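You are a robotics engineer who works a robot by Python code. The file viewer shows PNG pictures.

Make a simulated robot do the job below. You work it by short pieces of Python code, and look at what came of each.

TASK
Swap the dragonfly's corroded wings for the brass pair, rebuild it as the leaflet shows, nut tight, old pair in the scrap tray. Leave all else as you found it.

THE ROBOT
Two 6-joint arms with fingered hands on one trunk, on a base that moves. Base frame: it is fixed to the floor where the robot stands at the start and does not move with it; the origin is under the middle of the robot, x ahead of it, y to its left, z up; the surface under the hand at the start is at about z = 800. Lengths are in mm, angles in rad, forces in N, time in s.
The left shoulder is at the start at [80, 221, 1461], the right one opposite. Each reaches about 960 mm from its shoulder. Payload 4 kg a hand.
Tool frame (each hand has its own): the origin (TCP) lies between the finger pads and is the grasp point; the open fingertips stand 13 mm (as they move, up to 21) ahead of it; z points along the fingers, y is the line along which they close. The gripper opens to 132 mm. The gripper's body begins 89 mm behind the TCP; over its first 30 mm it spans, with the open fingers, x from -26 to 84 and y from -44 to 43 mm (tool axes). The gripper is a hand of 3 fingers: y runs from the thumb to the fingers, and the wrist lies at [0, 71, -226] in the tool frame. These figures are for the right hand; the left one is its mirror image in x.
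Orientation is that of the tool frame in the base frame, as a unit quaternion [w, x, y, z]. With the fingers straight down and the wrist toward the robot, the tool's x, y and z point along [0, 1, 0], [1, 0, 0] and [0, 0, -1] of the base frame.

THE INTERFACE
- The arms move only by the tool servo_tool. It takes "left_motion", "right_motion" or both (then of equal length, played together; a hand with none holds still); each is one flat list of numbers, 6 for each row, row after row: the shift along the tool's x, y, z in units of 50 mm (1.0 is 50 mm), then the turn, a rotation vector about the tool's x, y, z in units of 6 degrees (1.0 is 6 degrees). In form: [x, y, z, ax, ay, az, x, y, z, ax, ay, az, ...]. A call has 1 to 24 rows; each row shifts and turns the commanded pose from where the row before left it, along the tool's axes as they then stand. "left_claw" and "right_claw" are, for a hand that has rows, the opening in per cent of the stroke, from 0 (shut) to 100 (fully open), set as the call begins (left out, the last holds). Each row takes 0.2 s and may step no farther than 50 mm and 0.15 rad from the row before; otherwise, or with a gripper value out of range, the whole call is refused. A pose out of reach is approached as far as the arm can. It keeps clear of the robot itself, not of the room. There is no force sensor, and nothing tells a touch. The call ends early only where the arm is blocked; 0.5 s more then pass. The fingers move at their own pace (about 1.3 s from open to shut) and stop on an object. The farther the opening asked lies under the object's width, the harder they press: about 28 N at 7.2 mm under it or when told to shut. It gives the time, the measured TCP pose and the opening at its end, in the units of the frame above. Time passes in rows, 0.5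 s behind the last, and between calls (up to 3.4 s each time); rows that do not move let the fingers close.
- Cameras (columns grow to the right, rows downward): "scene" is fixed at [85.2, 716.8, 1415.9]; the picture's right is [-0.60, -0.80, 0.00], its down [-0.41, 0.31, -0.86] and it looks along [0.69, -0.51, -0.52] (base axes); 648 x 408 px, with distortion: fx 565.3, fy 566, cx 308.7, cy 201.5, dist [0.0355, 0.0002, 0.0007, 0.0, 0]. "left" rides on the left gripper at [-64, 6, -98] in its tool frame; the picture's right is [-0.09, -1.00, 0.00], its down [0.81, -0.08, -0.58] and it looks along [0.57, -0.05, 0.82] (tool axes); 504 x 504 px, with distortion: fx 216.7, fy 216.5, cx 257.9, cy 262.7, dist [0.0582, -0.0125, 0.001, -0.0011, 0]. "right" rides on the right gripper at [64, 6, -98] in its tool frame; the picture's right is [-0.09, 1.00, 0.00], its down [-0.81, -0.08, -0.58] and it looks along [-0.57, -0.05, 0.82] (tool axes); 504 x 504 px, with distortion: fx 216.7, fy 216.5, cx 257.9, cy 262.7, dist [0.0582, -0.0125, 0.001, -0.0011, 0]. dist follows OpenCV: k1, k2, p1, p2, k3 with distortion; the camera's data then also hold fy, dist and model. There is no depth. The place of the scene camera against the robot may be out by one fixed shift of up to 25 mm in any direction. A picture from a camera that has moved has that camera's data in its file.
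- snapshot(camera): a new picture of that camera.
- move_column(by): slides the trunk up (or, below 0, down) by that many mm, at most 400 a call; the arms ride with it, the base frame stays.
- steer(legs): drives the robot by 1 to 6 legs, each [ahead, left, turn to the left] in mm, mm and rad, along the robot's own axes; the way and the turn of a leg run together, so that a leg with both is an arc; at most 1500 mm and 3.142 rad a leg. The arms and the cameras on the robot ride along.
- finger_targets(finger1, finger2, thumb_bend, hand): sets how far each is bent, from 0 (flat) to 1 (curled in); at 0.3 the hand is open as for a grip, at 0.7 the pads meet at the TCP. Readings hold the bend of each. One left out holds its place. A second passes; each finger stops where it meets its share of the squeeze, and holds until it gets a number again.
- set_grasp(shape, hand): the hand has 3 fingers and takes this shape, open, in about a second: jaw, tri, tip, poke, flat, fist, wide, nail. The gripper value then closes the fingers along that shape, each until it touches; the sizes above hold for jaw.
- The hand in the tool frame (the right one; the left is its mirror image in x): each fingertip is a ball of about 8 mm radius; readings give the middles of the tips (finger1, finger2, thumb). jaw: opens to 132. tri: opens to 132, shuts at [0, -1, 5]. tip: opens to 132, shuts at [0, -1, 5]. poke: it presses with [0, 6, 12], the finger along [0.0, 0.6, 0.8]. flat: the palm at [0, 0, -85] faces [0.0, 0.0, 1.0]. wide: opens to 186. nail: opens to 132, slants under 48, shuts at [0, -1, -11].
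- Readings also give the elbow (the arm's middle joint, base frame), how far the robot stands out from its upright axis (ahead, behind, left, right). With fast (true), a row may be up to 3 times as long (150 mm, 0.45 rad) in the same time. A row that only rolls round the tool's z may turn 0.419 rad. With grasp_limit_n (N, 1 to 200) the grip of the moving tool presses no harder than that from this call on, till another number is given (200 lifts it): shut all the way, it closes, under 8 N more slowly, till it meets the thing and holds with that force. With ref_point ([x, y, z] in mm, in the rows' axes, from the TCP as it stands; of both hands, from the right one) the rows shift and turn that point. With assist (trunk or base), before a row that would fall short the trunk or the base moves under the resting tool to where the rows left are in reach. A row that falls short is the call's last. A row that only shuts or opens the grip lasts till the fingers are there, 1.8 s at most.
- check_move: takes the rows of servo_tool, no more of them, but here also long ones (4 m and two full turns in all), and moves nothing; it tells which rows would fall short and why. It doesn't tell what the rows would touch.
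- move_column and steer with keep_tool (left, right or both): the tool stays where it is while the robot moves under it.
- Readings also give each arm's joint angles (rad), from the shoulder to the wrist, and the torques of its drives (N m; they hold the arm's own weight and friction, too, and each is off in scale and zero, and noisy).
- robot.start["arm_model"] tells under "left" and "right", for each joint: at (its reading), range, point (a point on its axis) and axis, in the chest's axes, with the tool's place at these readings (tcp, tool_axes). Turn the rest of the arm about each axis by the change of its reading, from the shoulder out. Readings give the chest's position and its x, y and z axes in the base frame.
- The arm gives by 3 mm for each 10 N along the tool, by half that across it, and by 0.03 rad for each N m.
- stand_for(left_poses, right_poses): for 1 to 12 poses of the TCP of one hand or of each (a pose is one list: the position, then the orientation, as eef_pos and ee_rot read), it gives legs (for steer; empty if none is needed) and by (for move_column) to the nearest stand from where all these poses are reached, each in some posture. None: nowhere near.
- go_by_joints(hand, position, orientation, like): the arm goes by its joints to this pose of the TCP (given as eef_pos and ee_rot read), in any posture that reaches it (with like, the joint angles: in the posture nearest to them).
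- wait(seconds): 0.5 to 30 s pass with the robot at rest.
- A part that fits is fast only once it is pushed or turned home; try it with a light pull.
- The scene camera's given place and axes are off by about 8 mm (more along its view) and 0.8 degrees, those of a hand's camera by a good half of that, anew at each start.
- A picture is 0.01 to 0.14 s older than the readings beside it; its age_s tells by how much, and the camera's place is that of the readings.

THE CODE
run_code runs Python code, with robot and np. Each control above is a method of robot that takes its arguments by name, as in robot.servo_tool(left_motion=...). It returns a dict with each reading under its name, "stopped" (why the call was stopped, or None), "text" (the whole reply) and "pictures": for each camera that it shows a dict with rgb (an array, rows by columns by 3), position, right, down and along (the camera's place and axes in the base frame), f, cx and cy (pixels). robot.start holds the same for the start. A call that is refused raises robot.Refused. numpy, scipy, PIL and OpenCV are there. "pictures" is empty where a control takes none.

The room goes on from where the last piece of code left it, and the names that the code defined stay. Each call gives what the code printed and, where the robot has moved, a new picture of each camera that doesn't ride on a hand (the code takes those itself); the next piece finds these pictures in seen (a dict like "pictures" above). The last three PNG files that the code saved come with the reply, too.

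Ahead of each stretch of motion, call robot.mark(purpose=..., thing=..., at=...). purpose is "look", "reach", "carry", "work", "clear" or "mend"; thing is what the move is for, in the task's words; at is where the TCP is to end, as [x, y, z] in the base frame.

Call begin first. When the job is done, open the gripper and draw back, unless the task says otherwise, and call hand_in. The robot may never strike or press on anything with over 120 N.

Request:
begin()

```text
The code runs in /workdir/runs/start0.
clock: 0.0
left_eef_pos: [530.8, 684.5, 1033.4]
left_ee_rot: [0.001, 0.707, 0.707, -0.002]
left_width: 131.8
left_shape: jaw
left_bend: [0.3, 0.3, 0.3]
left_fingertips: [[-12.2, 73.8, 5.0], [12.1, 73.0, 5.5], [-1.0, -75.0, 3.8]]
left_joint angles: [0.73, 1.199, 0.0, 0.194, -0.469, -1.915, -0.77]
left_joint torques: [0.94, 17.89, 2.36, 4.7, -0.12, -0.97, -0.1]
left_elbow: [351.0, 463.3, 1362.1]
right_eef_pos: [679.9, -33.1, 1035.0]
right_ee_rot: [0.001, 0.707, 0.707, 0.001]
right_width: 131.8
right_shape: jaw
right_bend: [0.3, 0.3, 0.3]
right_fingertips: [[11.5, 73.2, 4.3], [-11.6, 73.3, 4.9], [-0.5, -74.8, 4.5]]
right_joint angles: [-0.272, 1.257, 0.0, 0.075, 0.192, -1.998, 0.291]
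right_joint torques: [1.88, 25.93, 0.64, 7.86, 0.0, -0.59, 0.54]
right_elbow: [431.6, -123.2, 1381.5]
trunk travel left (down, up): [-713.0, 127.0]
robot x, y, heading: [1.9, 0.3, -0.003]
stands out: [813.0, 290.0, 740.0, 306.0]
chest position: [5.7, 2.2, 1460.3]
chest axes: [[1.0, 0.0, -0.0039], [0.0, 1.0, -0.002], [0.0039, 0.0019, 1.0]]
at 0 s; pictures: scene
```

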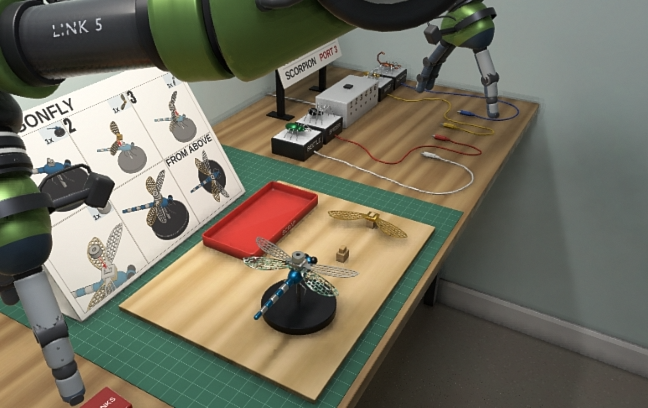

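```python
from PIL import Image
import json
print(robot.start.keys())
print(json.dumps(robot.start['arm_model'],default=lambda x: np.array(x).tolist()))
def snap(c,name=None,scale=2):
    r=robot.snapshot(camera=c)
    p=r['pictures'][c]
    im=Image.fromarray(p['rgb']); 
    im.resize((im.width*scale,im.height*scale),Image.LANCZOS).save((name or c)+'.png')
    return p
P0={}
for c in ['scene','left','right']:
    P0[c]=snap(c)
    print({k:v for k,v in P0[c].items() if k!='rgb'})
```

```text
dict_keys(['stopped', 'text', 'clock', 'left_eef_pos', 'left_ee_rot', 'left_width', 'left_shape', 'left_bend', 'left_fingertips', 'left_joint angles', 'left_joint torques', 'left_elbow', 'right_eef_pos', 'right_ee_rot', 'right_width', 'right_shape', 'right_bend', 'right_fingertips', 'right_joint angles', 'right_joint torques', 'right_elbow', 'trunk travel left (down, up)', 'robot x, y, heading', 'stands out', 'chest position', 'chest axes', 'pictures', 'arm_model'])
{"left": {"at": [0.72885, 1.19904, 0.0, 0.19426, -0.47019, -1.9141, -0.76952], "range": [[-1.8675, 1.8675], [-1.15192, 2.16421], [0.0, 0.0], [0.03491, 2.56563], [-2.86234, 2.86234], [-2.00713, 2.00713], [-3.00197, 3.00197]], "point": [[74.0, 217.8, 104.5], [74.4, 218.0, 0.9], [152.7, 287.9, -39.6], [345.6, 460.1, -98.5], [421.2, 527.5, -154.7], [592.1, 680.0, -194.8], [547.4, 680.0, -248.7]], "axis": [[-0.0039, -0.002, 1.0], [0.666, -0.7459, 0.0011], [0.0, 0.0, 0.0], [0.666, -0.7459, 0.0011], [-0.7349, -0.6559, 0.1724], [0.5359, -0.7174, -0.4453], [0.6389, -0.0003, 0.7693]], "slides": [false, false, false, false, false, false, false], "tcp": [522.6, 680.2, -420.8], "tool_axes": [[-0.0008, 1.0, 0.0011], [1.0, 0.0008, 0.0051], [0.0051, 0.0011, -1.0]]}, "right": {"at": [-0.27279, 1.25734, 0.0, 0.0754, 0.19164, -1.9991, 0.29182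], "range": [[-1.8675, 1.8675], [-1.15192, 2.16421], [0.0, 0.0], [0.03491, 2.56563], [-2.86234, 2.86234], [-2.00713, 2.00713], [-3.00197, 3.00197]], "point": [[74.0, -223.9, 103.6], [74.4, -223.7, 0.0], [177.6, -194.8, -34.2], [429.5, -124.3, -78.0], [523.5, -97.9, -140.2], [741.4, -36.9, -194.1], [696.9, -36.7, -248.1]], "axis": [[0.0039, 0.002, -1.0], [0.2694, -0.963, -0.0008], [0.0, 0.0, 0.0], [0.2694, -0.963, -0.0008], [0.9368, 0.2622, -0.2316], [0.2219, -0.9571, -0.1862], [-0.6351, 0.003, -0.7724]], "slides": [false, false, false, false, false, false, false], "tcp": [672.9, -36.1, -420.4], "tool_axes": [[0.0003, 1.0, 0.0036], [1.0, -0.0003, 0.0099], [0.0099, 0.0036, -0.9999]]}}
{'position': array([  85.2,  716.8, 1415.9]), 'right': array([-0.5968, -0.8024,  0.    ]), 'down': array([-0.4148,  0.3085, -0.856 ]), 'along': array([ 0.6869, -0.5109, -0.5169]), 'f': 565.3, 'cx': 308.7, 'cy': 201.5, 'fy': 566.0, 'dist': array([0.0355, 0.0002, 0.0007, 0.    , 0.    ]), 'model': 'radial', 'age_s': 0.092}
{'position': array([ 536.1,  621.7, 1130.8]), 'right': array([-0.9958, -0.0914,  0.0027]), 'down': array([-0.0733,  0.8161,  0.5733]), 'along': array([-0.0547,  0.5707, -0.8193]), 'f': 216.7, 'cx': 257.9, 'cy': 262.7, 'fy': 216.5, 'dist': array([ 0.0582, -0.0125,  0.001 , -0.0011,  0.    ]), 'model': 'radial', 'age_s': 0.106}
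{'position': array([ 686.1,   31.9, 1132. ]), 'right': array([ 0.9956, -0.0938,  0.0022]), 'down': array([-0.0781, -0.8144,  0.5749]), 'along': array([-0.0522, -0.5726, -0.8182]), 'f': 216.7, 'cx': 257.9, 'cy': 262.7, 'fy': 216.5, 'dist': array([ 0.0582, -0.0125,  0.001 , -0.0011,  0.    ]), 'model': 'radial', 'age_s': 0.098}
at 0 s; pictures: scene.png, left.png, right.png
```

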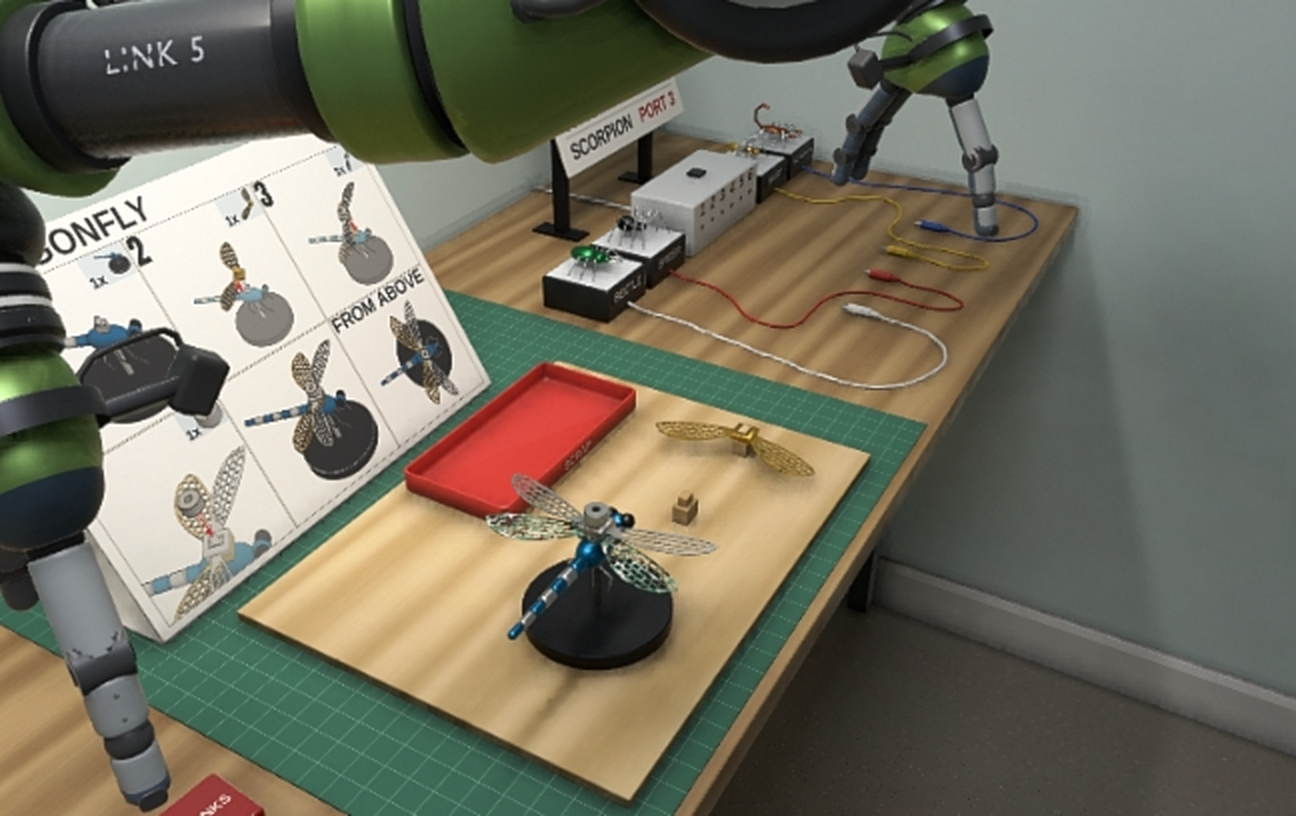

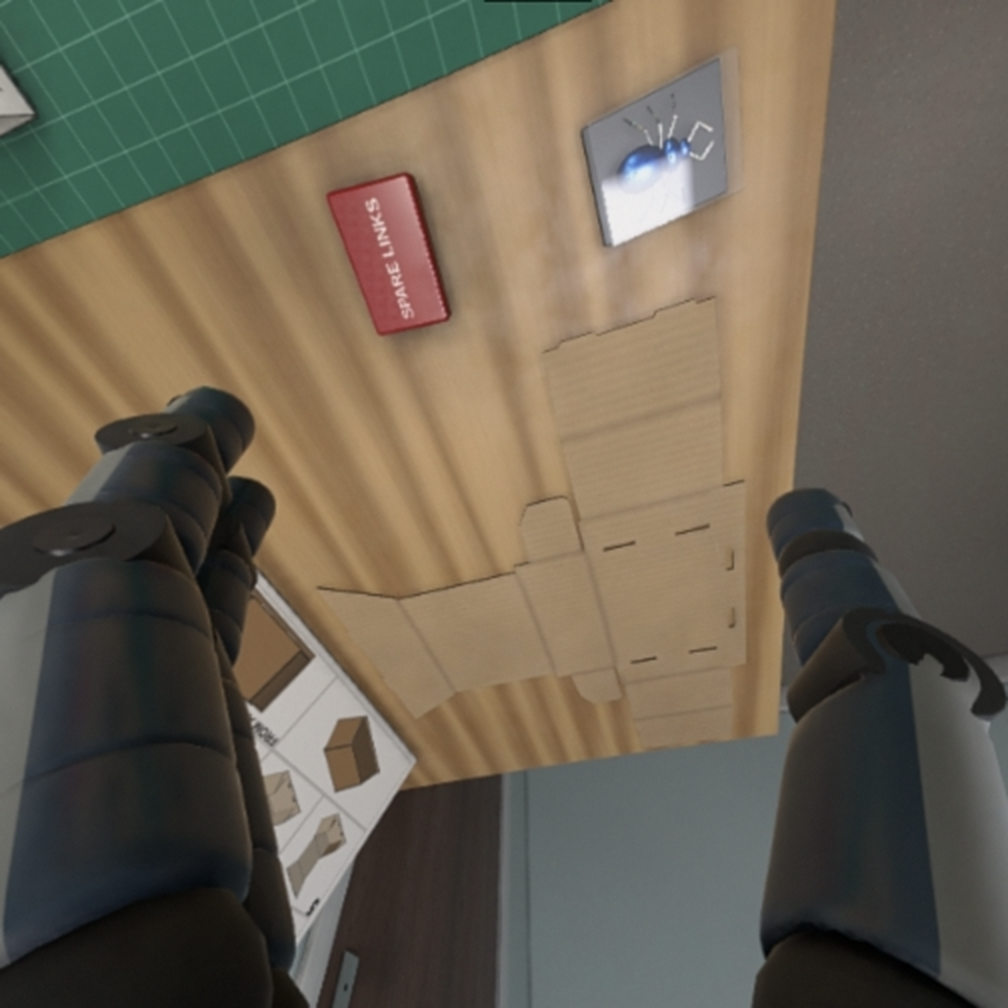

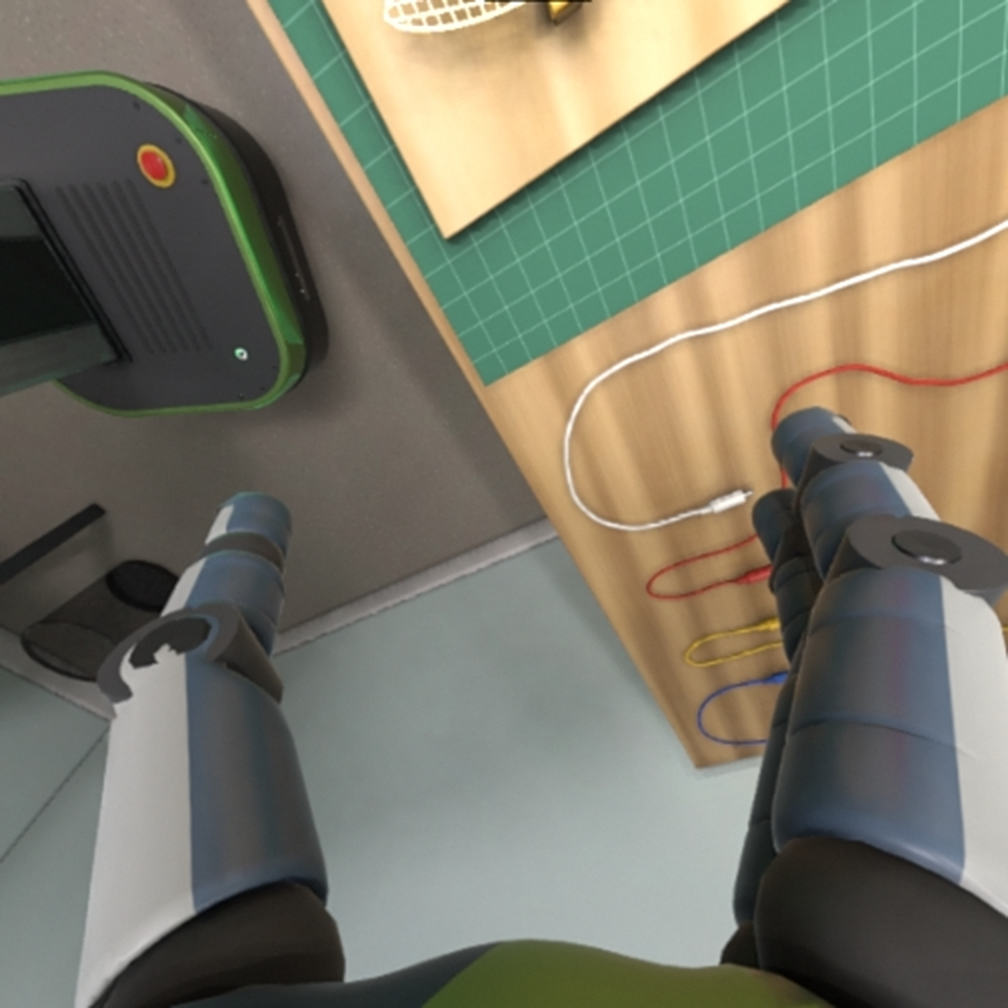

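```python
import cv2
from scipy.spatial.transform import Rotation as Rot
def crop(p,box,name,scale=6):
    im=Image.fromarray(p['rgb']).crop(box)
    im.resize((im.width*scale,im.height*scale),Image.BICUBIC).save(name+'.png')
def Kof(p): return np.array([[p['f'],0,p['cx']],[0,p['fy'],p['cy']],[0,0,1]],float)
def ray(p,u,v):
    x=cv2.undistortPoints(np.array([[[u,v]]],float),Kof(p),np.array(p['dist'],float))[0,0]
    d=np.array(p['right'])*x[0]+np.array(p['down'])*x[1]+np.array(p['along'])
    return np.array(p['position'],float),d/np.linalg.norm(d)
def onz(p,u,v,z):
    o,d=ray(p,u,v); return o+d*(z-o[2])/d[2]
def proj(p,X):
    X=np.atleast_2d(np.array(X,float))-p['position']
    C=np.stack([X@p['right'],X@p['down'],X@p['along']],1)
    return cv2.projectPoints(C,np.zeros(3),np.zeros(3),Kof(p),np.array(p['dist'],float))[0][:,0]
def tri(obs):
    A=np.zeros((3,3));b=np.zeros(3);R=[]
    for p,u,v in obs:
        o,d=ray(p,u,v);M=np.eye(3)-np.outer(d,d);A+=M;b+=M@o;R.append((o,M))
    X=np.linalg.solve(A,b)
    return X,[np.linalg.norm(M@(X-o)) for o,M in R]
np.set_printoptions(precision=1,suppress=True,linewidth=150)
s=P0['scene']
crop(s,(0,60,250,325),'a',4)
crop(s,(230,190,440,345),'b',6)
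for n,u,v,z in [('stand',299,305,820),('nut',298,256,900),('brass',372,216,830),('peg',342,250,830),('tray',262,215,810),('bc1',434,227,810),('bc2',315,399,810),('bc3',119,307,810),('leafL',83,320,800),('leafR',245,192,800)]:
    print(n,onz(s,u,v,z))
print(tri([(s,434,227),(P0['right'],223.5,119)]))
print(tri([(s,462.5,211.5),(P0['right'],243,192.5)]))
print(tri([(s,83,320),(P0['left'],17,58)]))
print(tri([(s,107,387.5),(P0['left'],165,96)]))
```

```text
stand [635.3 326.6 820. ]
nut [651.9 315.6 900. ]
brass [748.   72.2 830. ]
peg [696.9 189.  830. ]
tray [904.2 223.7 810. ]
bc1 [670.2 -19.1 810. ]
bc2 [484.3 409.7 810. ]
bc3 [811. 550. 810.]
leafL [827.5 602.6 800. ]
leafR [1018.   195.1  800. ]
(array([644.3,  21.4, 840.1]), [np.float64(4.980310888027213), np.float64(4.9803108880272715)])
(array([652.7, -63.5, 836. ]), [np.float64(7.686656969236355), np.float64(7.686656969236363)])
(array([744.4, 612.6, 867.6]), [np.float64(2.879490307989493), np.float64(2.8794903079894945)])
(array([630.5, 624. , 846.4]), [np.float64(2.238565500761276), np.float64(2.2385655007616396)])
at 0 s; pictures: a.png, b.png
```

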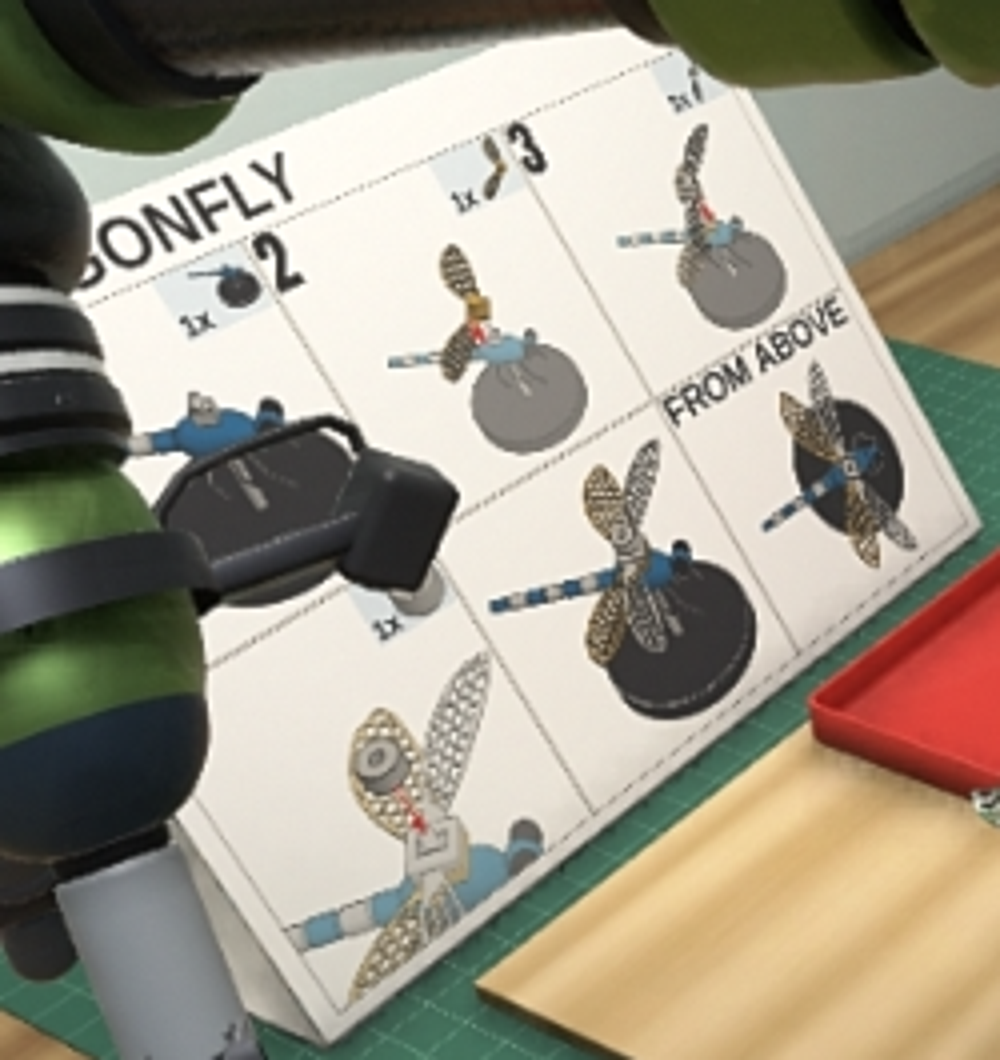

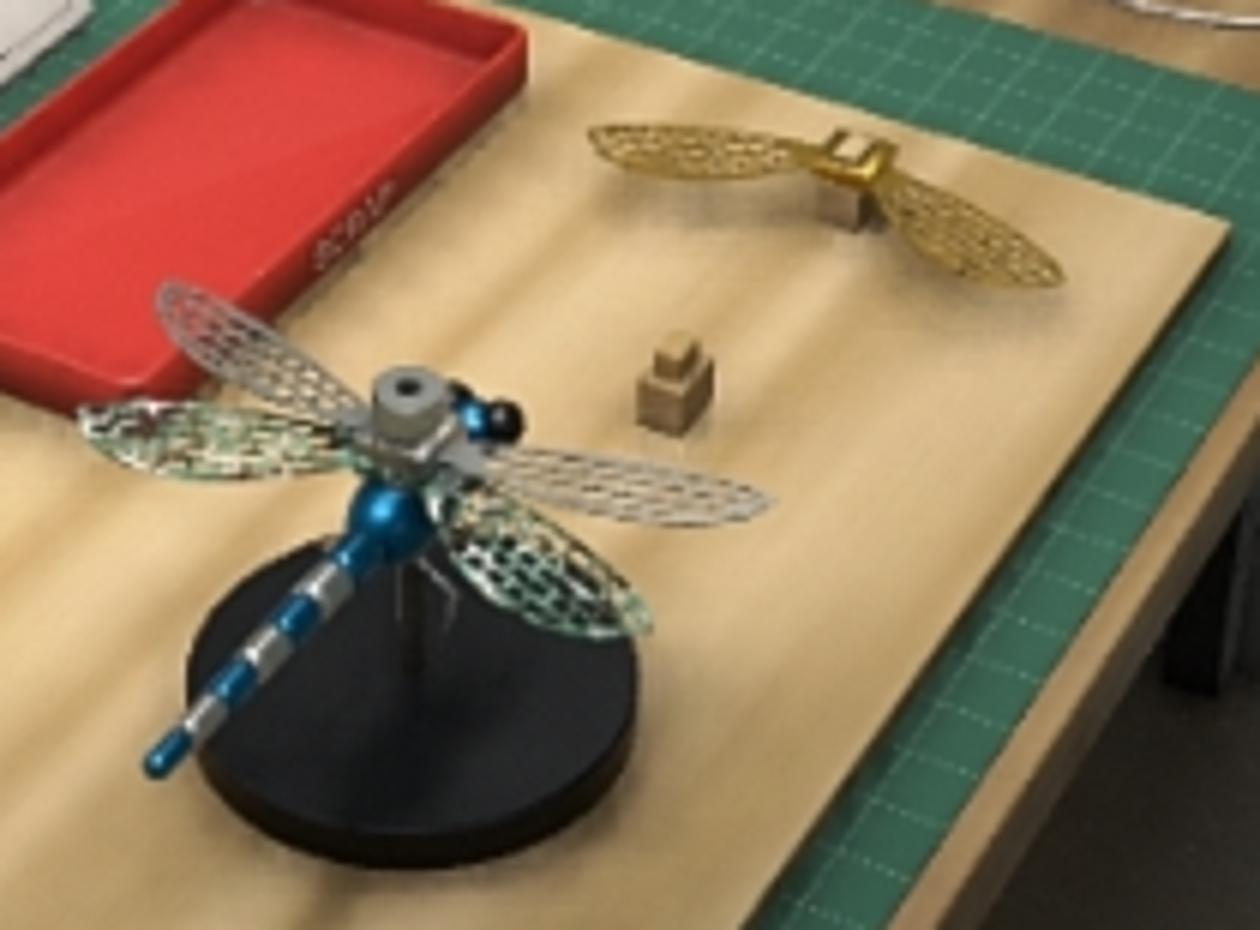

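```python
from scipy.optimize import least_squares
AM=robot.start['arm_model']
S0=robot.start
def q2R(q): return Rot.from_quat([q[1],q[2],q[3],q[0]]).as_matrix()
def R2q(R):
    q=Rot.from_matrix(R).as_quat(); return [q[3],q[0],q[1],q[2]]
def fk(h,q,chest=None,pts=False):
    m=AM[h];R=np.eye(3);t=np.zeros(3);P=[]
    for i in range(7):
        a=np.array(m['axis'][i],float);p=np.array(m['point'][i],float)
        P.append(R@p+t)
        if i==2: continue
        Ri=Rot.from_rotvec(a/np.linalg.norm(a)*(q[i]-m['at'][i])).as_matrix()
        t=R@(p-Ri@p)+t;R=R@Ri
    pos=R@np.array(m['tcp'])+t;Rt=R@np.array(m['tool_axes']).T
    cp,ca=chest if chest is not None else (np.array(S0['chest position']),np.array(S0['chest axes']).T)
    if pts: return [ca@x+cp for x in P]+[ca@pos+cp]
    return ca@pos+cp,ca@Rt
idx=[0,1,3,4,5,6]
def ik(h,pos,R,q0,chest=None,lim=True):
    rg=np.array(AM[h]['range'])[idx]
    def f(x):
        q=np.zeros(7);q[idx]=x;p,r=fk(h,q,chest)
        return np.r_[(p-pos)/300,Rot.from_matrix(r@R.T).as_rotvec()]
    x0=np.clip(np.array(q0)[idx],rg[:,0]+1e-4,rg[:,1]-1e-4)
    r=least_squares(f,x0,bounds=(rg[:,0],rg[:,1]) if lim else (-np.inf,np.inf))
    q=np.zeros(7);q[idx]=r.x
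    return q,np.linalg.norm(r.fun)
def Rdown(yaw):
    # yaw(deg): direction of the tool's y in the base plane
    a=np.radians(yaw);y=np.array([np.cos(a),np.sin(a),0]);z=np.array([0,0,-1.]);return np.stack([np.cross(y,z),y,z],1)
print(fk('right',S0['right_joint angles']),q2R(S0['right_ee_rot']),Rdown(0))
for n,u,v,z in [('stand',299,305,862),('nut',298,256,935),('brass',372,216,875),('peg',342,250,870),('tray',262,215,850),('bc1',434,227,850),('bc2',315,399,850),('bc3',119,307,850),('leafL',83,320,843),('leafR',245,192,843),('tail',256,317,915),('head',310,259,915)]:
    print(n,onz(s,u,v,z))
np.set_printoptions(precision=2)
for h in ['right','left']:
  for sg in [1,-1]:
    q=np.array(S0[h+'_joint angles'])
    for yaw in range(0,361,20):
        q,e=ik(h,np.array([615,345,930.]),Rdown(sg*yaw),q)
        print(h,sg*yaw,q,round(e,3))
        if e>0.05: break
```

```text
(array([ 677.1,  -35. , 1037. ]), array([[ 0.,  1.,  0.],
       [ 1., -0.,  0.],
       [ 0.,  0., -1.]])) [[ 0.  1.  0.]
 [ 1.  0.  0.]
 [ 0.  0. -1.]] [[-0.  1.  0.]
 [ 1.  0.  0.]
 [ 0.  0. -1.]]
stand [596.5 354.1 862. ]
nut [613.4 342.8 935. ]
brass [697.1 121.7 875. ]
peg [655.2 225.  870. ]
tray [850.2 256.3 850. ]
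bc1 [631.6  29.4 850. ]
bc2 [458.  429.9 850. ]
bc3 [763.1 561.  850. ]
leafL [775.7 610.6 843. ]
leafR [952.9 231.5 843. ]
tail [562.  446.2 915. ]
head [619.  317.4 915. ]
right 0 [-0.76  1.1   0.    0.21  0.46 -1.58  0.69] 0.432
right 0 [-0.76  1.1   0.    0.21  0.46 -1.58  0.69] 0.432
left 0 [ 0.2   1.1   0.    0.03 -0.14 -1.87 -0.19] 0.076
left 0 [ 0.2   1.1   0.    0.03 -0.14 -1.87 -0.19] 0.076
at 0 s; pictures: none, as the robot has not moved
```

```python
def chest_at(x,y,th,z=1460.3):
    R=Rot.from_euler('z',th).as_matrix()
    return (np.array([x,y,z])+R@np.array([4,2,0.]),R)
for q4 in [0.035,0.2,0.4,0.6,1.0,1.5]:
    q=np.array(S0['right_joint angles']);q[3]=q4
    P=fk('right',q,pts=True);print(q4,np.linalg.norm(P[5]-P[1]))
def sweep(h,pos,ch,y0,step=20):
    out={}
    for sg in [1,-1]:
        q=np.array([0,1.0,0,1.0,0,-1.5,0])
        for d in range(0,200,step):
            q,e=ik(h,np.array(pos,float),Rdown(y0+sg*d),q,ch)
            if e>0.003: break
            out[y0+sg*d]=q.copy()
    return out
U=np.array([0.918,0.397]);V=np.array([-0.397,0.918])
for (u,v,th,z) in [(0,0,0,1460),(100,100,0.41,1460),(150,100,0.41,1460),(150,100,0.41,1400),(150,100,0.41,1520),(200,100,0.41,1460)]:
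    xy=U*u+V*v;ch=chest_at(xy[0],xy[1],th,z)
    print('stand',u,v,th,z)
    for h in ['right','left']:
        for n,pos in [('nut',[613,343,930]),('nutup',[613,343,1000]),('brass',[697,122,875]),('tray',[850,256,865])]:
            o=sweep(h,pos,ch,20)
            print('  ',h,n,(min(o),max(o)) if o else None, o.get(20))
```

```text
0.035 718.2257076537762
0.2 721.0009410279087
0.4 717.8037267064501
0.6 707.4495760524509
1.0 665.7584475953882
1.5 576.7295059891862
stand 0 0 0 1460
   right nut None None
   right nutup None None
   right brass None None
   right tray None None
   left nut None None
   left nutup None None
   left brass None None
   left tray None None
stand 100 100 0.41 1460
   right nut None None
   right nutup None None
   right brass None None
   right tray None None
   left nut None None
   left nutup None None
   left brass None None
   left tray None None
stand 150 100 0.41 1460
   right nut None None
   right nutup None None
   right brass None None
   right tray None None
   left nut None None
   left nutup None None
   left brass None None
   left tray None None
stand 150 100 0.41 1400
   right nut None None
   right nutup None None
   right brass None None
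   right tray None None
   left nut None None
   left nutup None None
   left brass None None
   left tray None None
stand 150 100 0.41 1520
   right nut None None
   right nutup None None
   right brass None None
   right tray None None
   left nut None None
   left nutup None None
   left brass None None
   left tray None None
stand 200 100 0.41 1460
   right nut None None
   right nutup None None
   right brass None None
   right tray None None
   left nut None None
   left nutup None None
   left brass None None
   left tray None None
at 0 s; pictures: none, as the robot has not moved
```

```python
for h in ['right','left']:
    print(ik(h,np.array(S0[h+'_eef_pos']),q2R(S0[h+'_ee_rot']),S0[h+'_joint angles']))
    print(ik(h,np.array(S0[h+'_eef_pos']),q2R(S0[h+'_ee_rot']),[0,1.0,0,1.0,0,-1.5,0]))
    for q in ([0,1.0,0,1.0,0,-1.5,0],[0,1.0,0,0.2,0,-1.5,0],[0,0.5,0,1.0,0,-1.5,0],[0,1.5,0,1.0,0,-1.5,0]):
        print(np.array(fk(h,q,pts=True)).round(0).tolist())
```

```text
(array([-0.27,  1.24,  0.  ,  0.1 ,  0.19, -2.01,  0.3 ]), np.float64(0.01054396054587669))
(array([-0.27,  1.24,  0.  ,  0.1 ,  0.19, -2.01,  0.3 ]), np.float64(0.010543960565266228))
[[80.0, -222.0, 1564.0], [80.0, -221.0, 1460.0], [175.0, -221.0, 1400.0], [416.0, -222.0, 1290.0], [531.0, -221.0, 1301.0], [743.0, -221.0, 1398.0], [776.0, -221.0, 1336.0], [927.0, -221.0, 1250.0]]
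[[80.0, -222.0, 1564.0], [80.0, -221.0, 1460.0], [175.0, -221.0, 1400.0], [416.0, -222.0, 1290.0], [504.0, -221.0, 1215.0], [721.0, -221.0, 1130.0], [700.0, -221.0, 1064.0], [743.0, -221.0, 895.0]]
[[80.0, -222.0, 1564.0], [80.0, -221.0, 1460.0], [134.0, -221.0, 1362.0], [293.0, -221.0, 1150.0], [400.0, -221.0, 1104.0], [632.0, -221.0, 1088.0], [632.0, -221.0, 1018.0], [722.0, -221.0, 869.0]]
[[80.0, -222.0, 1564.0], [80.0, -221.0, 1460.0], [192.0, -221.0, 1453.0], [457.0, -222.0, 1472.0], [553.0, -221.0, 1537.0], [692.0, -221.0, 1723.0], [751.0, -221.0, 1685.0], [925.0, -221.0, 1682.0]]
(array([ 0.73,  1.19,  0.  ,  0.21, -0.47, -1.91, -0.77]), np.float64(0.016957508955937832))
(array([ 0.73,  1.19,  0.  ,  0.21, -0.47, -1.91, -0.77]), np.float64(0.016957508956235406))
[[80.0, 220.0, 1564.0], [80.0, 220.0, 1460.0], [175.0, 220.0, 1400.0], [416.0, 220.0, 1290.0], [531.0, 220.0, 1301.0], [743.0, 220.0, 1398.0], [776.0, 220.0, 1336.0], [927.0, 220.0, 1250.0]]
[[80.0, 220.0, 1564.0], [80.0, 220.0, 1460.0], [175.0, 220.0, 1400.0], [416.0, 220.0, 1290.0], [504.0, 220.0, 1215.0], [721.0, 220.0, 1130.0], [700.0, 220.0, 1064.0], [743.0, 220.0, 895.0]]
[[80.0, 220.0, 1564.0], [80.0, 220.0, 1460.0], [134.0, 220.0, 1362.0], [293.0, 220.0, 1150.0], [400.0, 220.0, 1104.0], [632.0, 220.0, 1088.0], [632.0, 220.0, 1018.0], [722.0, 220.0, 869.0]]
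[[80.0, 220.0, 1564.0], [80.0, 220.0, 1460.0], [192.0, 220.0, 1452.0], [457.0, 220.0, 1472.0], [553.0, 220.0, 1537.0], [692.0, 220.0, 1723.0], [751.0, 220.0, 1685.0], [925.0, 220.0, 1682.0]]
at 0 s; pictures: none, as the robot has not moved
```

```python
def make_ik(h):
    ch0=(np.zeros(3),np.eye(3))
    P=fk(h,np.zeros(7),ch0,pts=True);p0,R0=fk(h,np.zeros(7),ch0)
    wt=R0.T@(P[5]-p0)
    return wt
WT={h:make_ik(h) for h in ['left','right']}
print(WT)
def ikall(h,pos,R,ch):
    # wrist position by 3 joints, then wrist angles; returns all in-range solutions
    w=np.array(pos)+R@WT[h];m=AM[h]
    wl=ch[1].T@(w-ch[0]);sh=np.array(m['point'][1]);d=wl-sh
    ch0=(np.zeros(3),np.eye(3))
    g=GEO[h];r=np.hypot(d[0],d[1]);L=np.linalg.norm(d)
    c=(L*L-g['a']**2-g['b']**2)/(2*g['a']*g['b'])
    if abs(c)>1: return []
    be=np.arccos(c);q4=be+g['o4']
    up=np.arctan2(d[2],r)-np.arctan2(g['b']*np.sin(be),g['a']+g['b']*np.cos(be))
    q=np.zeros(7);q[0]=np.arctan2(d[1],d[0])*(1 if h=='left' else -1);q[1]=up-g['o2'];q[3]=q4
    # wrist: remaining rotation about zero-pose axes
    _,Ra=fk(h,q,ch0);Rarm=Ra@g['R0'].T
    M=Rarm.T@(ch[1].T@R)@g['R0'].T
    B=g['B'];E=Rot.from_matrix(B.T@M@B).as_euler('XYX')
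    out=[]
    for e in (E,np.array([E[0]+np.pi,-E[1],E[2]+np.pi])):
        e=(e+np.pi)%(2*np.pi)-np.pi;qq=q.copy();qq[4]=e[0];qq[5]=e[1];qq[6]=e[2]*g['s7']
        rg=np.array(m['range'])
        if np.all(qq>=rg[:,0]-1e-6) and np.all(qq<=rg[:,1]+1e-6): out.append(qq)
    return out
GEO={}
for h in ['left','right']:
    ch0=(np.zeros(3),np.eye(3));z=np.zeros(7)
    P=fk(h,z,ch0,pts=True);_,R0=fk(h,z,ch0)
    a=P[3]-P[1];b=P[5]-P[3]
    aa=np.arctan2(a[2],a[0]);ab=np.arctan2(b[2],b[0])
    ax=[]
    for i in (4,5,6):
        q=z.copy();q[i]=0.1;ax.append(Rot.from_matrix(fk(h,q,ch0)[1]@R0.T).as_rotvec()*10)
    X=ax[0]/np.linalg.norm(ax[0]);Y=ax[1]-X*(X@ax[1]);Y/=np.linalg.norm(Y)
    GEO[h]=dict(a=np.hypot(a[0],a[2]),b=np.hypot(b[0],b[2]),o2=aa,o4=aa-ab,R0=R0,B=np.stack([X,Y,np.cross(X,Y)],1),s7=np.sign(ax[2]@X))
    print(h,ax,aa,ab)
    qt=np.array([0.3,0.8,0,0.9,0.5,-1.2,0.7]);ch=chest_at(10,20,0.3);p,R=fk(h,qt,ch);print(ikall(h,p,R,ch))
def ranges(h,pos,ch):
    ok=[y for y in range(-180,180,5) if any(q[5]<0 for q in ikall(h,np.array(pos,float),Rdown(y),ch))]
    out=[];
    for y in ok:
        if out and y-out[-1][1]==5: out[-1][1]=y
        else: out.append([y,y])
    return out
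for (u,v,th,z) in [(0,0,0,1460),(0,0,0,1580),(100,100,0.41,1460),(100,100,0.41,1580),(150,100,0.41,1460),(150,100,0.41,1580),(200,100,0.41,1580),(200,100,0.41,1530)]:
    xy=U*u+V*v;ch=chest_at(xy[0],xy[1],th,z)
    print('stand',u,v,th,z)
    for h in ['right','left']:
        print('  ',h,[(n,ranges(h,pos,ch)) for n,pos in [('nut',[613,343,930]),('nutup',[613,343,1000]),('brass',[697,122,875]),('tray',[850,256,865])]])
```

```text
{'left': array([   0.02,   70.67, -225.63]), 'right': array([   0.01,   70.74, -225.6 ])}
left [array([-0., -0.,  1.]), array([ 0., -1., -0.]), array([-0., -0.,  1.])] -1.4662793716565967 -1.6772746426610656
[array([ 0.3 ,  0.8 ,  0.  ,  0.9 , -2.64,  1.2 , -2.44]), array([ 0.3,  0.8,  0. ,  0.9,  0.5, -1.2,  0.7])]
right [array([ 0.,  0., -1.]), array([-0., -1., -0.]), array([ 0.,  0., -1.])] -1.4661873688398288 -1.6773035493597062
[array([ 0.3 ,  0.8 ,  0.  ,  0.9 , -2.64,  1.2 , -2.44]), array([ 0.3,  0.8,  0. ,  0.9,  0.5, -1.2,  0.7])]
stand 0 0 0 1460
   right [('nut', []), ('nutup', []), ('brass', []), ('tray', [])]
   left [('nut', [[-180, -175], [-160, -50], [75, 175]]), ('nutup', [[-180, -175], [-155, -70], [95, 175]]), ('brass', [[-180, -105], [90, 165]]), ('tray', [])]
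stand 0 0 0 1580
   right [('nut', []), ('nutup', []), ('brass', []), ('tray', [])]
   left [('nut', [[-180, -175], [-160, -55], [80, 175]]), ('nutup', [[-180, -175], [-160, 175]]), ('brass', []), ('tray', [])]
stand 100 100 0.41 1460
   right [('nut', [[-180, -145], [-125, -15], [105, 175]]), ('nutup', [[-180, -145], [-125, -35], [125, 175]]), ('brass', [[-180, -170], [-155, -35], [70, 175]]), ('tray', [])]
   left [('nut', [[-175, -50], [45, 170]]), ('nutup', [[-170, -75], [75, 170]]), ('brass', []), ('tray', [])]
stand 100 100 0.41 1580
   right [('nut', [[-180, -145], [-130, -30], [115, 175]]), ('nutup', [[-180, -145], [-130, 175]]), ('brass', [[-180, -170], [-155, -55], [90, 175]]), ('tray', [])]
   left [('nut', [[-175, -95], [90, 170]]), ('nutup', [[-175, -50], [45, 170]]), ('brass', []), ('tray', [])]
stand 150 100 0.41 1460
   right [('nut', [[-180, -145], [-125, -25], [115, 175]]), ('nutup', [[-180, -145], [-125, -40], [135, 175]]), ('brass', [[-180, -170], [-155, -45], [80, 175]]), ('tray', [[-180, -160], [-150, -100], [150, 175]])]
   left [('nut', [[-175, -70], [60, 165]]), ('nutup', [[-175, -90], [80, 165]]), ('brass', [[-180, -155], [110, 150], [165, 175]]), ('tray', [])]
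stand 150 100 0.41 1580
   right [('nut', [[-180, -140], [-125, 175]]), ('nutup', [[-180, -145], [-125, -10], [100, 175]]), ('brass', [[-180, -170], [-155, 175]]), ('tray', [])]
   left [('nut', [[-175, -55], [45, 170]]), ('nutup', [[-175, -50], [40, 165]]), ('brass', []), ('tray', [])]
stand 200 100 0.41 1580
   right [('nut', [[-180, -140], [-125, 15], [80, 175]]), ('nutup', [[-180, -140], [-125, -15], [115, 175]]), ('brass', [[-180, -170], [-155, 175]]), ('tray', [])]
   left [('nut', [[-180, 165]]), ('nutup', [[-180, -65], [55, 165]]), ('brass', []), ('tray', [])]
stand 200 100 0.41 1530
   right [('nut', [[-180, -140], [-125, -10], [105, 175]]), ('nutup', [[-180, -140], [-125, -30], [125, 175]]), ('brass', [[-180, -170], [-155, -30], [65, 175]]), ('tray', [[-180, -160], [-150, -95], [145, 175]])]
   left [('nut', [[-180, -60], [45, 165]]), ('nutup', [[-180, -80], [65, 165]]), ('brass', [[-180, -175], [120, 145], [160, 175]]), ('tray', [])]
at 0 s; pictures: none, as the robot has not moved
```

```python
from PIL import ImageDraw
def gcrop(p,box,name,scale=6,marks=None,step=10,gamma=1.0):
    a=p['rgb']
    if gamma!=1: a=(255*(a/255.)**gamma).astype(np.uint8)
    im=Image.fromarray(a).crop(box).resize(((box[2]-box[0])*scale,(box[3]-box[1])*scale),Image.BICUBIC)
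    d=ImageDraw.Draw(im)
    T=lambda u,v:((u-box[0]+0.5)*scale,(v-box[1]+0.5)*scale)
    for u in range((box[0]//step+1)*step,box[2],step):
        x,_=T(u,0);d.line([x,0,x,6],fill=(255,255,0));d.text((x-8,7),str(u),fill=(255,255,0))
    for v in range((box[1]//step+1)*step,box[3],step):
        _,y=T(0,v);d.line([0,y,6,y],fill=(255,255,0));d.text((8,y-5),str(v),fill=(255,255,0))
    if marks is not None:
        for m in marks:
            x,y=T(m[0],m[1]);d.ellipse([x-2,y-2,x+2,y+2],fill=(255,0,255))
    if name: im.save(name+'.png')
    return im
def tipsW(S,h): return np.array(S[h+'_eef_pos'])+np.array(S[h+'_fingertips'])@q2R(S[h+'_ee_rot']).T
mk=np.r_[proj(s,tipsW(S0,'left')),proj(s,tipsW(S0,'right'))];print(mk)
gcrop(s,(380,40,550,240),'a',6,mk)
gcrop(s,(0,280,160,408),'b',7,mk)
L=P0['left'];Rr=P0['right']
for u,v in [(207,381),(130,285),(165,96),(205,87),(17,58)]: print(onz(L,u,v,840))
for u,v in [(163,175),(130,75)]: print(onz(Rr,u,v,200))
gcrop(Rr,(170,0,400,340),'c',4,proj(Rr,tipsW(S0,'right')),step=20)
```

```text
[[ 38.84 302.65]
 [ 13.15 313.53]
 [ 72.87 403.91]
 [414.81 105.47]
 [423.59 102.96]
 [484.9  130.77]]
[ 612.65 1204.86  840.  ]
[731.86 890.6  840.  ]
[632.05 621.89 840.  ]
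[590.48 610.32 840.  ]
[764.79 608.68 840.  ]
[ 286.98 -153.24  200.  ]
[291.98 144.29 200.  ]
at 0 s; pictures: a.png, b.png, c.png
```

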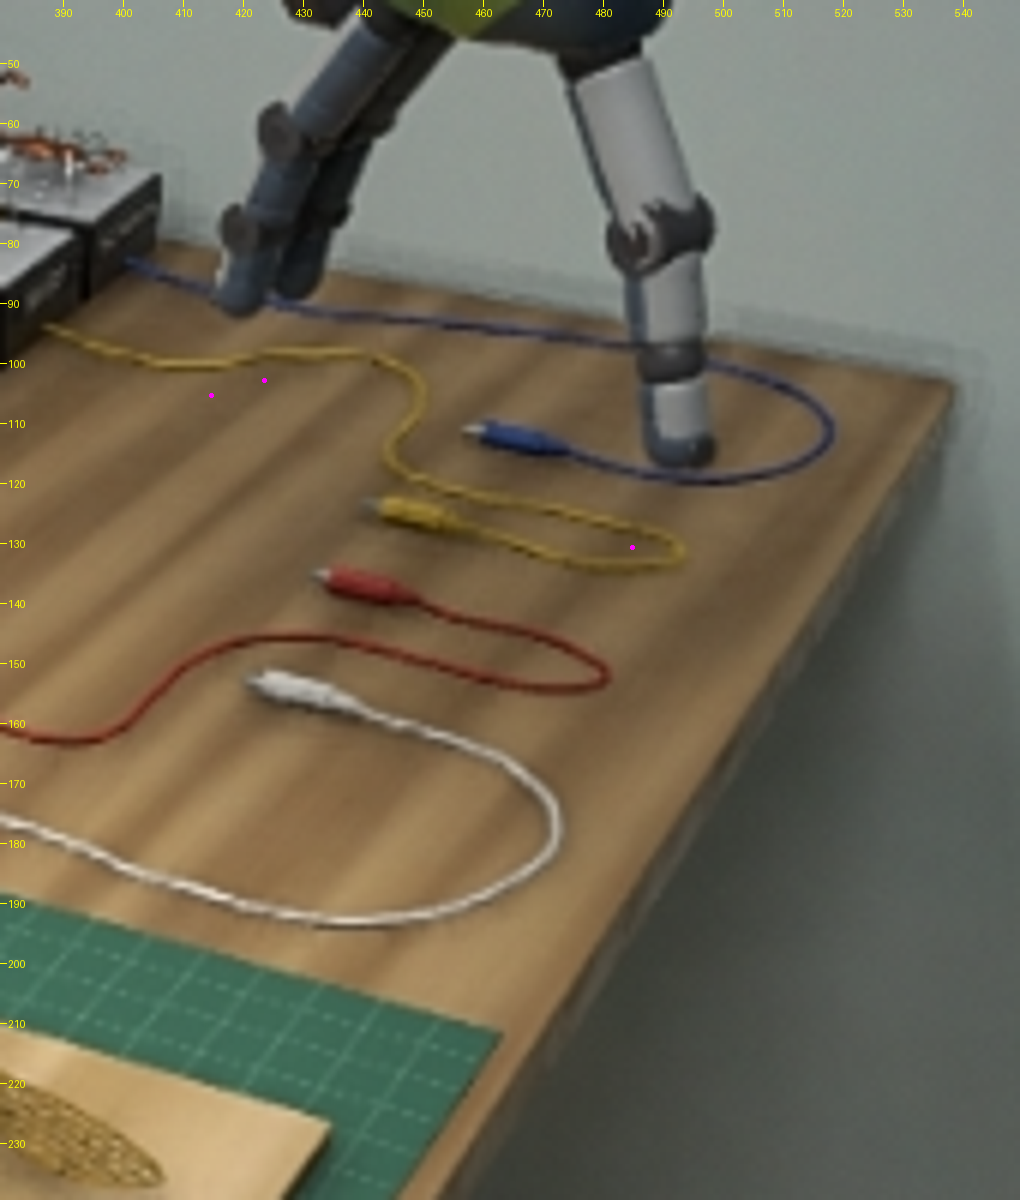

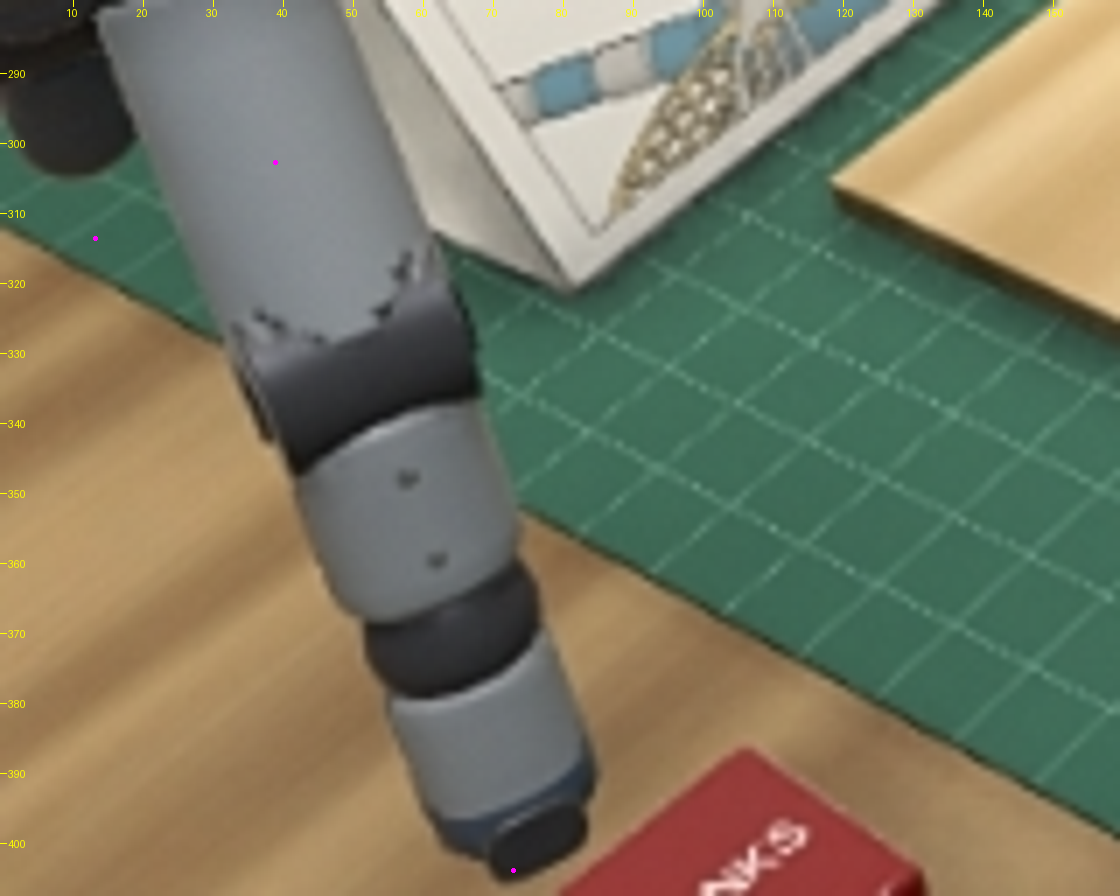

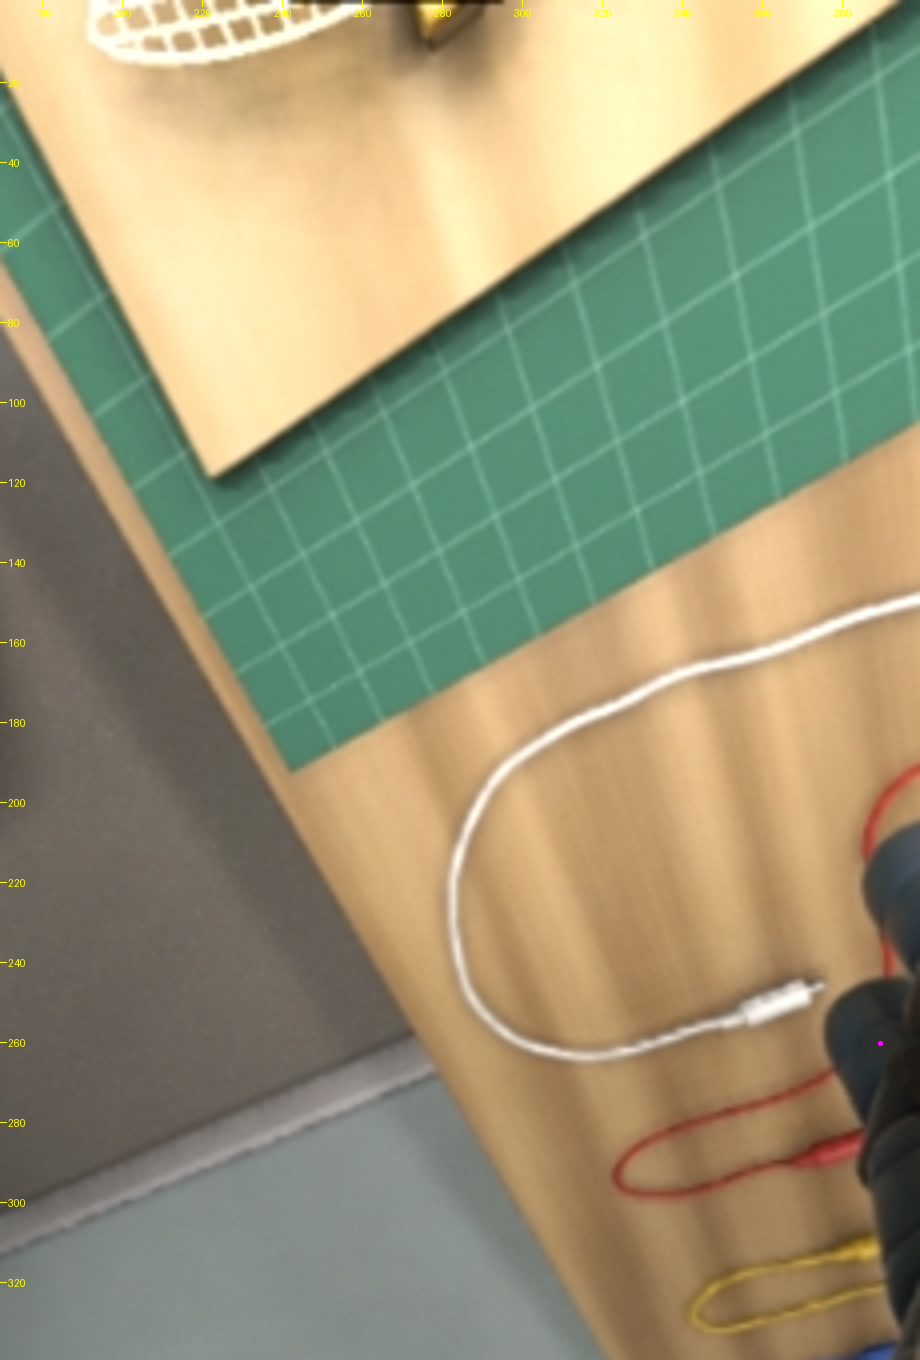

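```python
def adj(p,x):
    # x: shift (base axes) and rotation (rad, base axes)
    R=Rot.from_rotvec(x[3:6]).as_matrix();q=dict(p)
    q['position']=np.array(p['position'])+x[:3]
    for k in ('right','down','along'): q[k]=R@np.array(p[k])
    return q
tR=tipsW(S0,'right');tL=tipsW(S0,'left')
known=[(tR[0],(419.5,87.5)),(tR[1],(429,84.5)),(tR[2],(492.5,112.5)),(tL[1],(10,296)),(tL[2],(73,392))]
shared=[((463,211.5),Rr,(242,192.3),0),((434.5,227),Rr,(222.5,119),8),((420.5,153),Rr,(375,246),3),((81,321),L,(17,58),0),((106,386.5),L,(165,96),12),((131,403.5),L,(205,87),12),((538,103),Rr,(348,384),-2)]
def res(x):
    c=adj(s,x);r=[x[:3]/15,x[3:6]/0.01]
    for X,uv in known: r.append((proj(c,X)[0]-uv)/1.5)
    for i,(uv,p,uv2,dz) in enumerate(shared):
        X=x[7+3*i:10+3*i];r+= [(proj(c,X)[0]-uv)/1,(proj(p,X)[0]-uv2)/2,[(X[2]-x[6]-dz)/4]]
    return np.concatenate(r)
x0=np.r_[np.zeros(6),830,np.concatenate([onz(s,*a[0],830) for a in shared])]
o=least_squares(res,x0);print(o.x[:3],np.degrees(o.x[3:6]),o.x[6],o.fun.round(1))
SC=o.x[:6].copy();sc=adj(s,SC);zt=o.x[6]
for n,u,v,z in [('stand',299,305,22),('nut',298,254.5,100),('brass',372,216,35),('peg',343,248,30),('t1',273,181,25),('t2',318,194,25),('t3',252,256,25),('t4',203,236,25),('bc1',434,227,8),('bc2',315,399,8),('bc3',119,307,8),('leafL',81,321,0),('leafR',245,192,0),('tail',256,317,75),('head',310,259,75)]:
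    X=onz(sc,u,v,zt+z);print(n,X,'uv',round(X[:2]@U),round(X[:2]@V))
```

```text
[ 22.7    3.53 -26.02] [ 0.11  0.83 -0.59] 803.8774100261188 [ 1.5  0.2 -1.7  0.2  1.5 -1.   0.3  0.2 -0.1  0.6  0.4  0.3 -1.9  0.8 -0.6 -0.8 -0.4  0.  -0.4  0.5 -0.  -0.3 -0.1 -0.3  0.2 -0.2 -0.3 -0.1 -0.3
  0.2 -0.1  0.7 -0.8  0.1  1.1 -0.6  1.1 -0.  -0.9  1.7  0.1  0.8  0.3 -1.   1.   0.7 -0.1  0.2  0.   0.4  0.1]
stand [609.18 352.14 825.88] uv 699 81
nut [624.65 342.34 903.88] uv 709 66
brass [705.89 119.86 838.88] uv 696 -170
peg [669.01 218.06 833.88] uv 701 -65
t1 [928.45 181.27 828.88] uv 924 -202
t2 [835.48 140.03 828.88] uv 823 -203
t3 [745.86 346.28 828.88] uv 822 22
t4 [843.18 383.13 828.88] uv 926 17
bc1 [641.69  24.96 811.88] uv 599 -232
bc2 [473.38 427.63 811.88] uv 604 205
bc3 [778.26 558.18 811.88] uv 936 203
leafL [792.   610.56 803.88] uv 969 246
leafR [961.64 227.57 803.88] uv 973 -173
tail [577.11 444.35 878.88] uv 706 179
head [631.91 315.18 878.88] uv 705 38
at 0 s; pictures: none, as the robot has not moved
```

```python
for (u,v,th,z) in [(190,100,0.41,1570),(205,100,0.41,1570),(220,100,0.41,1570),(205,100,0.41,1550),(220,100,0.41,1550),(205,60,0.41,1570),(220,60,0.41,1550),(220,60,0.41,1580)]:
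    xy=U*u+V*v;ch=chest_at(xy[0],xy[1],th,z)
    print('stand',u,v,th,z)
    print('   L',[(n,ranges('left',pos,ch)) for n,pos in [('nut',[625,342,900]),('nut+15',[625,342,915]),('nutup',[625,342,980])]])
    print('   R',[(n,ranges('right',pos,ch)) for n,pos in [('hub',[625,342,885]),('up',[625,342,950]),('peg',[669,218,835]),('brass',[706,120,835]),('tray',[838,263,830])]])
```

```text
stand 190 100 0.41 1570
   L [('nut', [[-180, -45], [35, 165]]), ('nut+15', [[-180, -20], [10, 165]]), ('nutup', [[-180, -55], [45, 165]])]
   R [('hub', [[-180, -140], [-125, 175]]), ('up', [[-180, -140], [-125, 0], [95, 175]]), ('peg', [[-180, -155], [-145, 175]]), ('brass', [[-180, -170], [-155, 175]]), ('tray', [])]
stand 205 100 0.41 1570
   L [('nut', [[-180, -15], [0, 165]]), ('nut+15', [[-180, 165]]), ('nutup', [[-180, -60], [45, 165]])]
   R [('hub', [[-180, -140], [-125, 175]]), ('up', [[-180, -140], [-125, -5], [100, 175]]), ('peg', [[-180, -155], [-145, 175]]), ('brass', [[-180, -170], [-155, 175]]), ('tray', [])]
stand 220 100 0.41 1570
   L [('nut', [[-180, 165]]), ('nut+15', [[-180, 165]]), ('nutup', [[-180, -65], [50, 165]])]
   R [('hub', [[-180, -140], [-125, 175]]), ('up', [[-180, -140], [-125, -5], [100, 175]]), ('peg', [[-180, -155], [-140, 175]]), ('brass', [[-180, -170], [-155, 175]]), ('tray', [[-150, -150]])]
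stand 205 100 0.41 1550
   L [('nut', [[-180, 165]]), ('nut+15', [[-180, 165]]), ('nutup', [[-180, -70], [55, 165]])]
   R [('hub', [[-180, -140], [-125, 175]]), ('up', [[-180, -140], [-125, -10], [105, 175]]), ('peg', [[-180, -155], [-140, 175]]), ('brass', [[-180, -170], [-155, 175]]), ('tray', [[-170, -160], [-150, -135]])]
stand 220 100 0.41 1550
   L [('nut', [[-180, 165]]), ('nut+15', [[-180, -40], [25, 165]]), ('nutup', [[-180, -75], [55, 165]])]
   R [('hub', [[-180, -140], [-125, 30], [70, 175]]), ('up', [[-180, -140], [-125, -15], [110, 175]]), ('peg', [[-180, -155], [-140, 175]]), ('brass', [[-180, -170], [-155, 175]]), ('tray', [[-180, -160], [-150, -115], [165, 175]])]
stand 205 60 0.41 1570
   L [('nut', [[-175, 170]]), ('nut+15', [[-175, 170]]), ('nutup', [[-175, -60], [55, 170]])]
   R [('hub', [[-180, -135], [-120, 175]]), ('up', [[-180, -135], [-120, 5], [95, 175]]), ('peg', [[-180, -150], [-135, 175]]), ('brass', [[-180, -165], [-150, 175]]), ('tray', [])]
stand 220 60 0.41 1550
   L [('nut', [[-175, -35], [25, 170]]), ('nut+15', [[-175, -45], [40, 170]]), ('nutup', [[-175, -70], [65, 165]])]
   R [('hub', [[-180, -135], [-120, 175]]), ('up', [[-180, -135], [-120, -5], [110, 175]]), ('peg', [[-180, -150], [-135, 175]]), ('brass', [[-180, -165], [-150, 175]]), ('tray', [[-180, -155], [-145, -115], [175, 175]])]
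stand 220 60 0.41 1580
   L [('nut', [[-175, 170]]), ('nut+15', [[-175, 170]]), ('nutup', [[-175, -60], [55, 170]])]
   R [('hub', [[-180, -135], [-120, 175]]), ('up', [[-180, -135], [-120, 10], [95, 175]]), ('peg', [[-180, -150], [-135, 175]]), ('brass', [[-180, -165], [-150, 175]]), ('tray', [])]
at 0 s; pictures: none, as the robot has not moved
```

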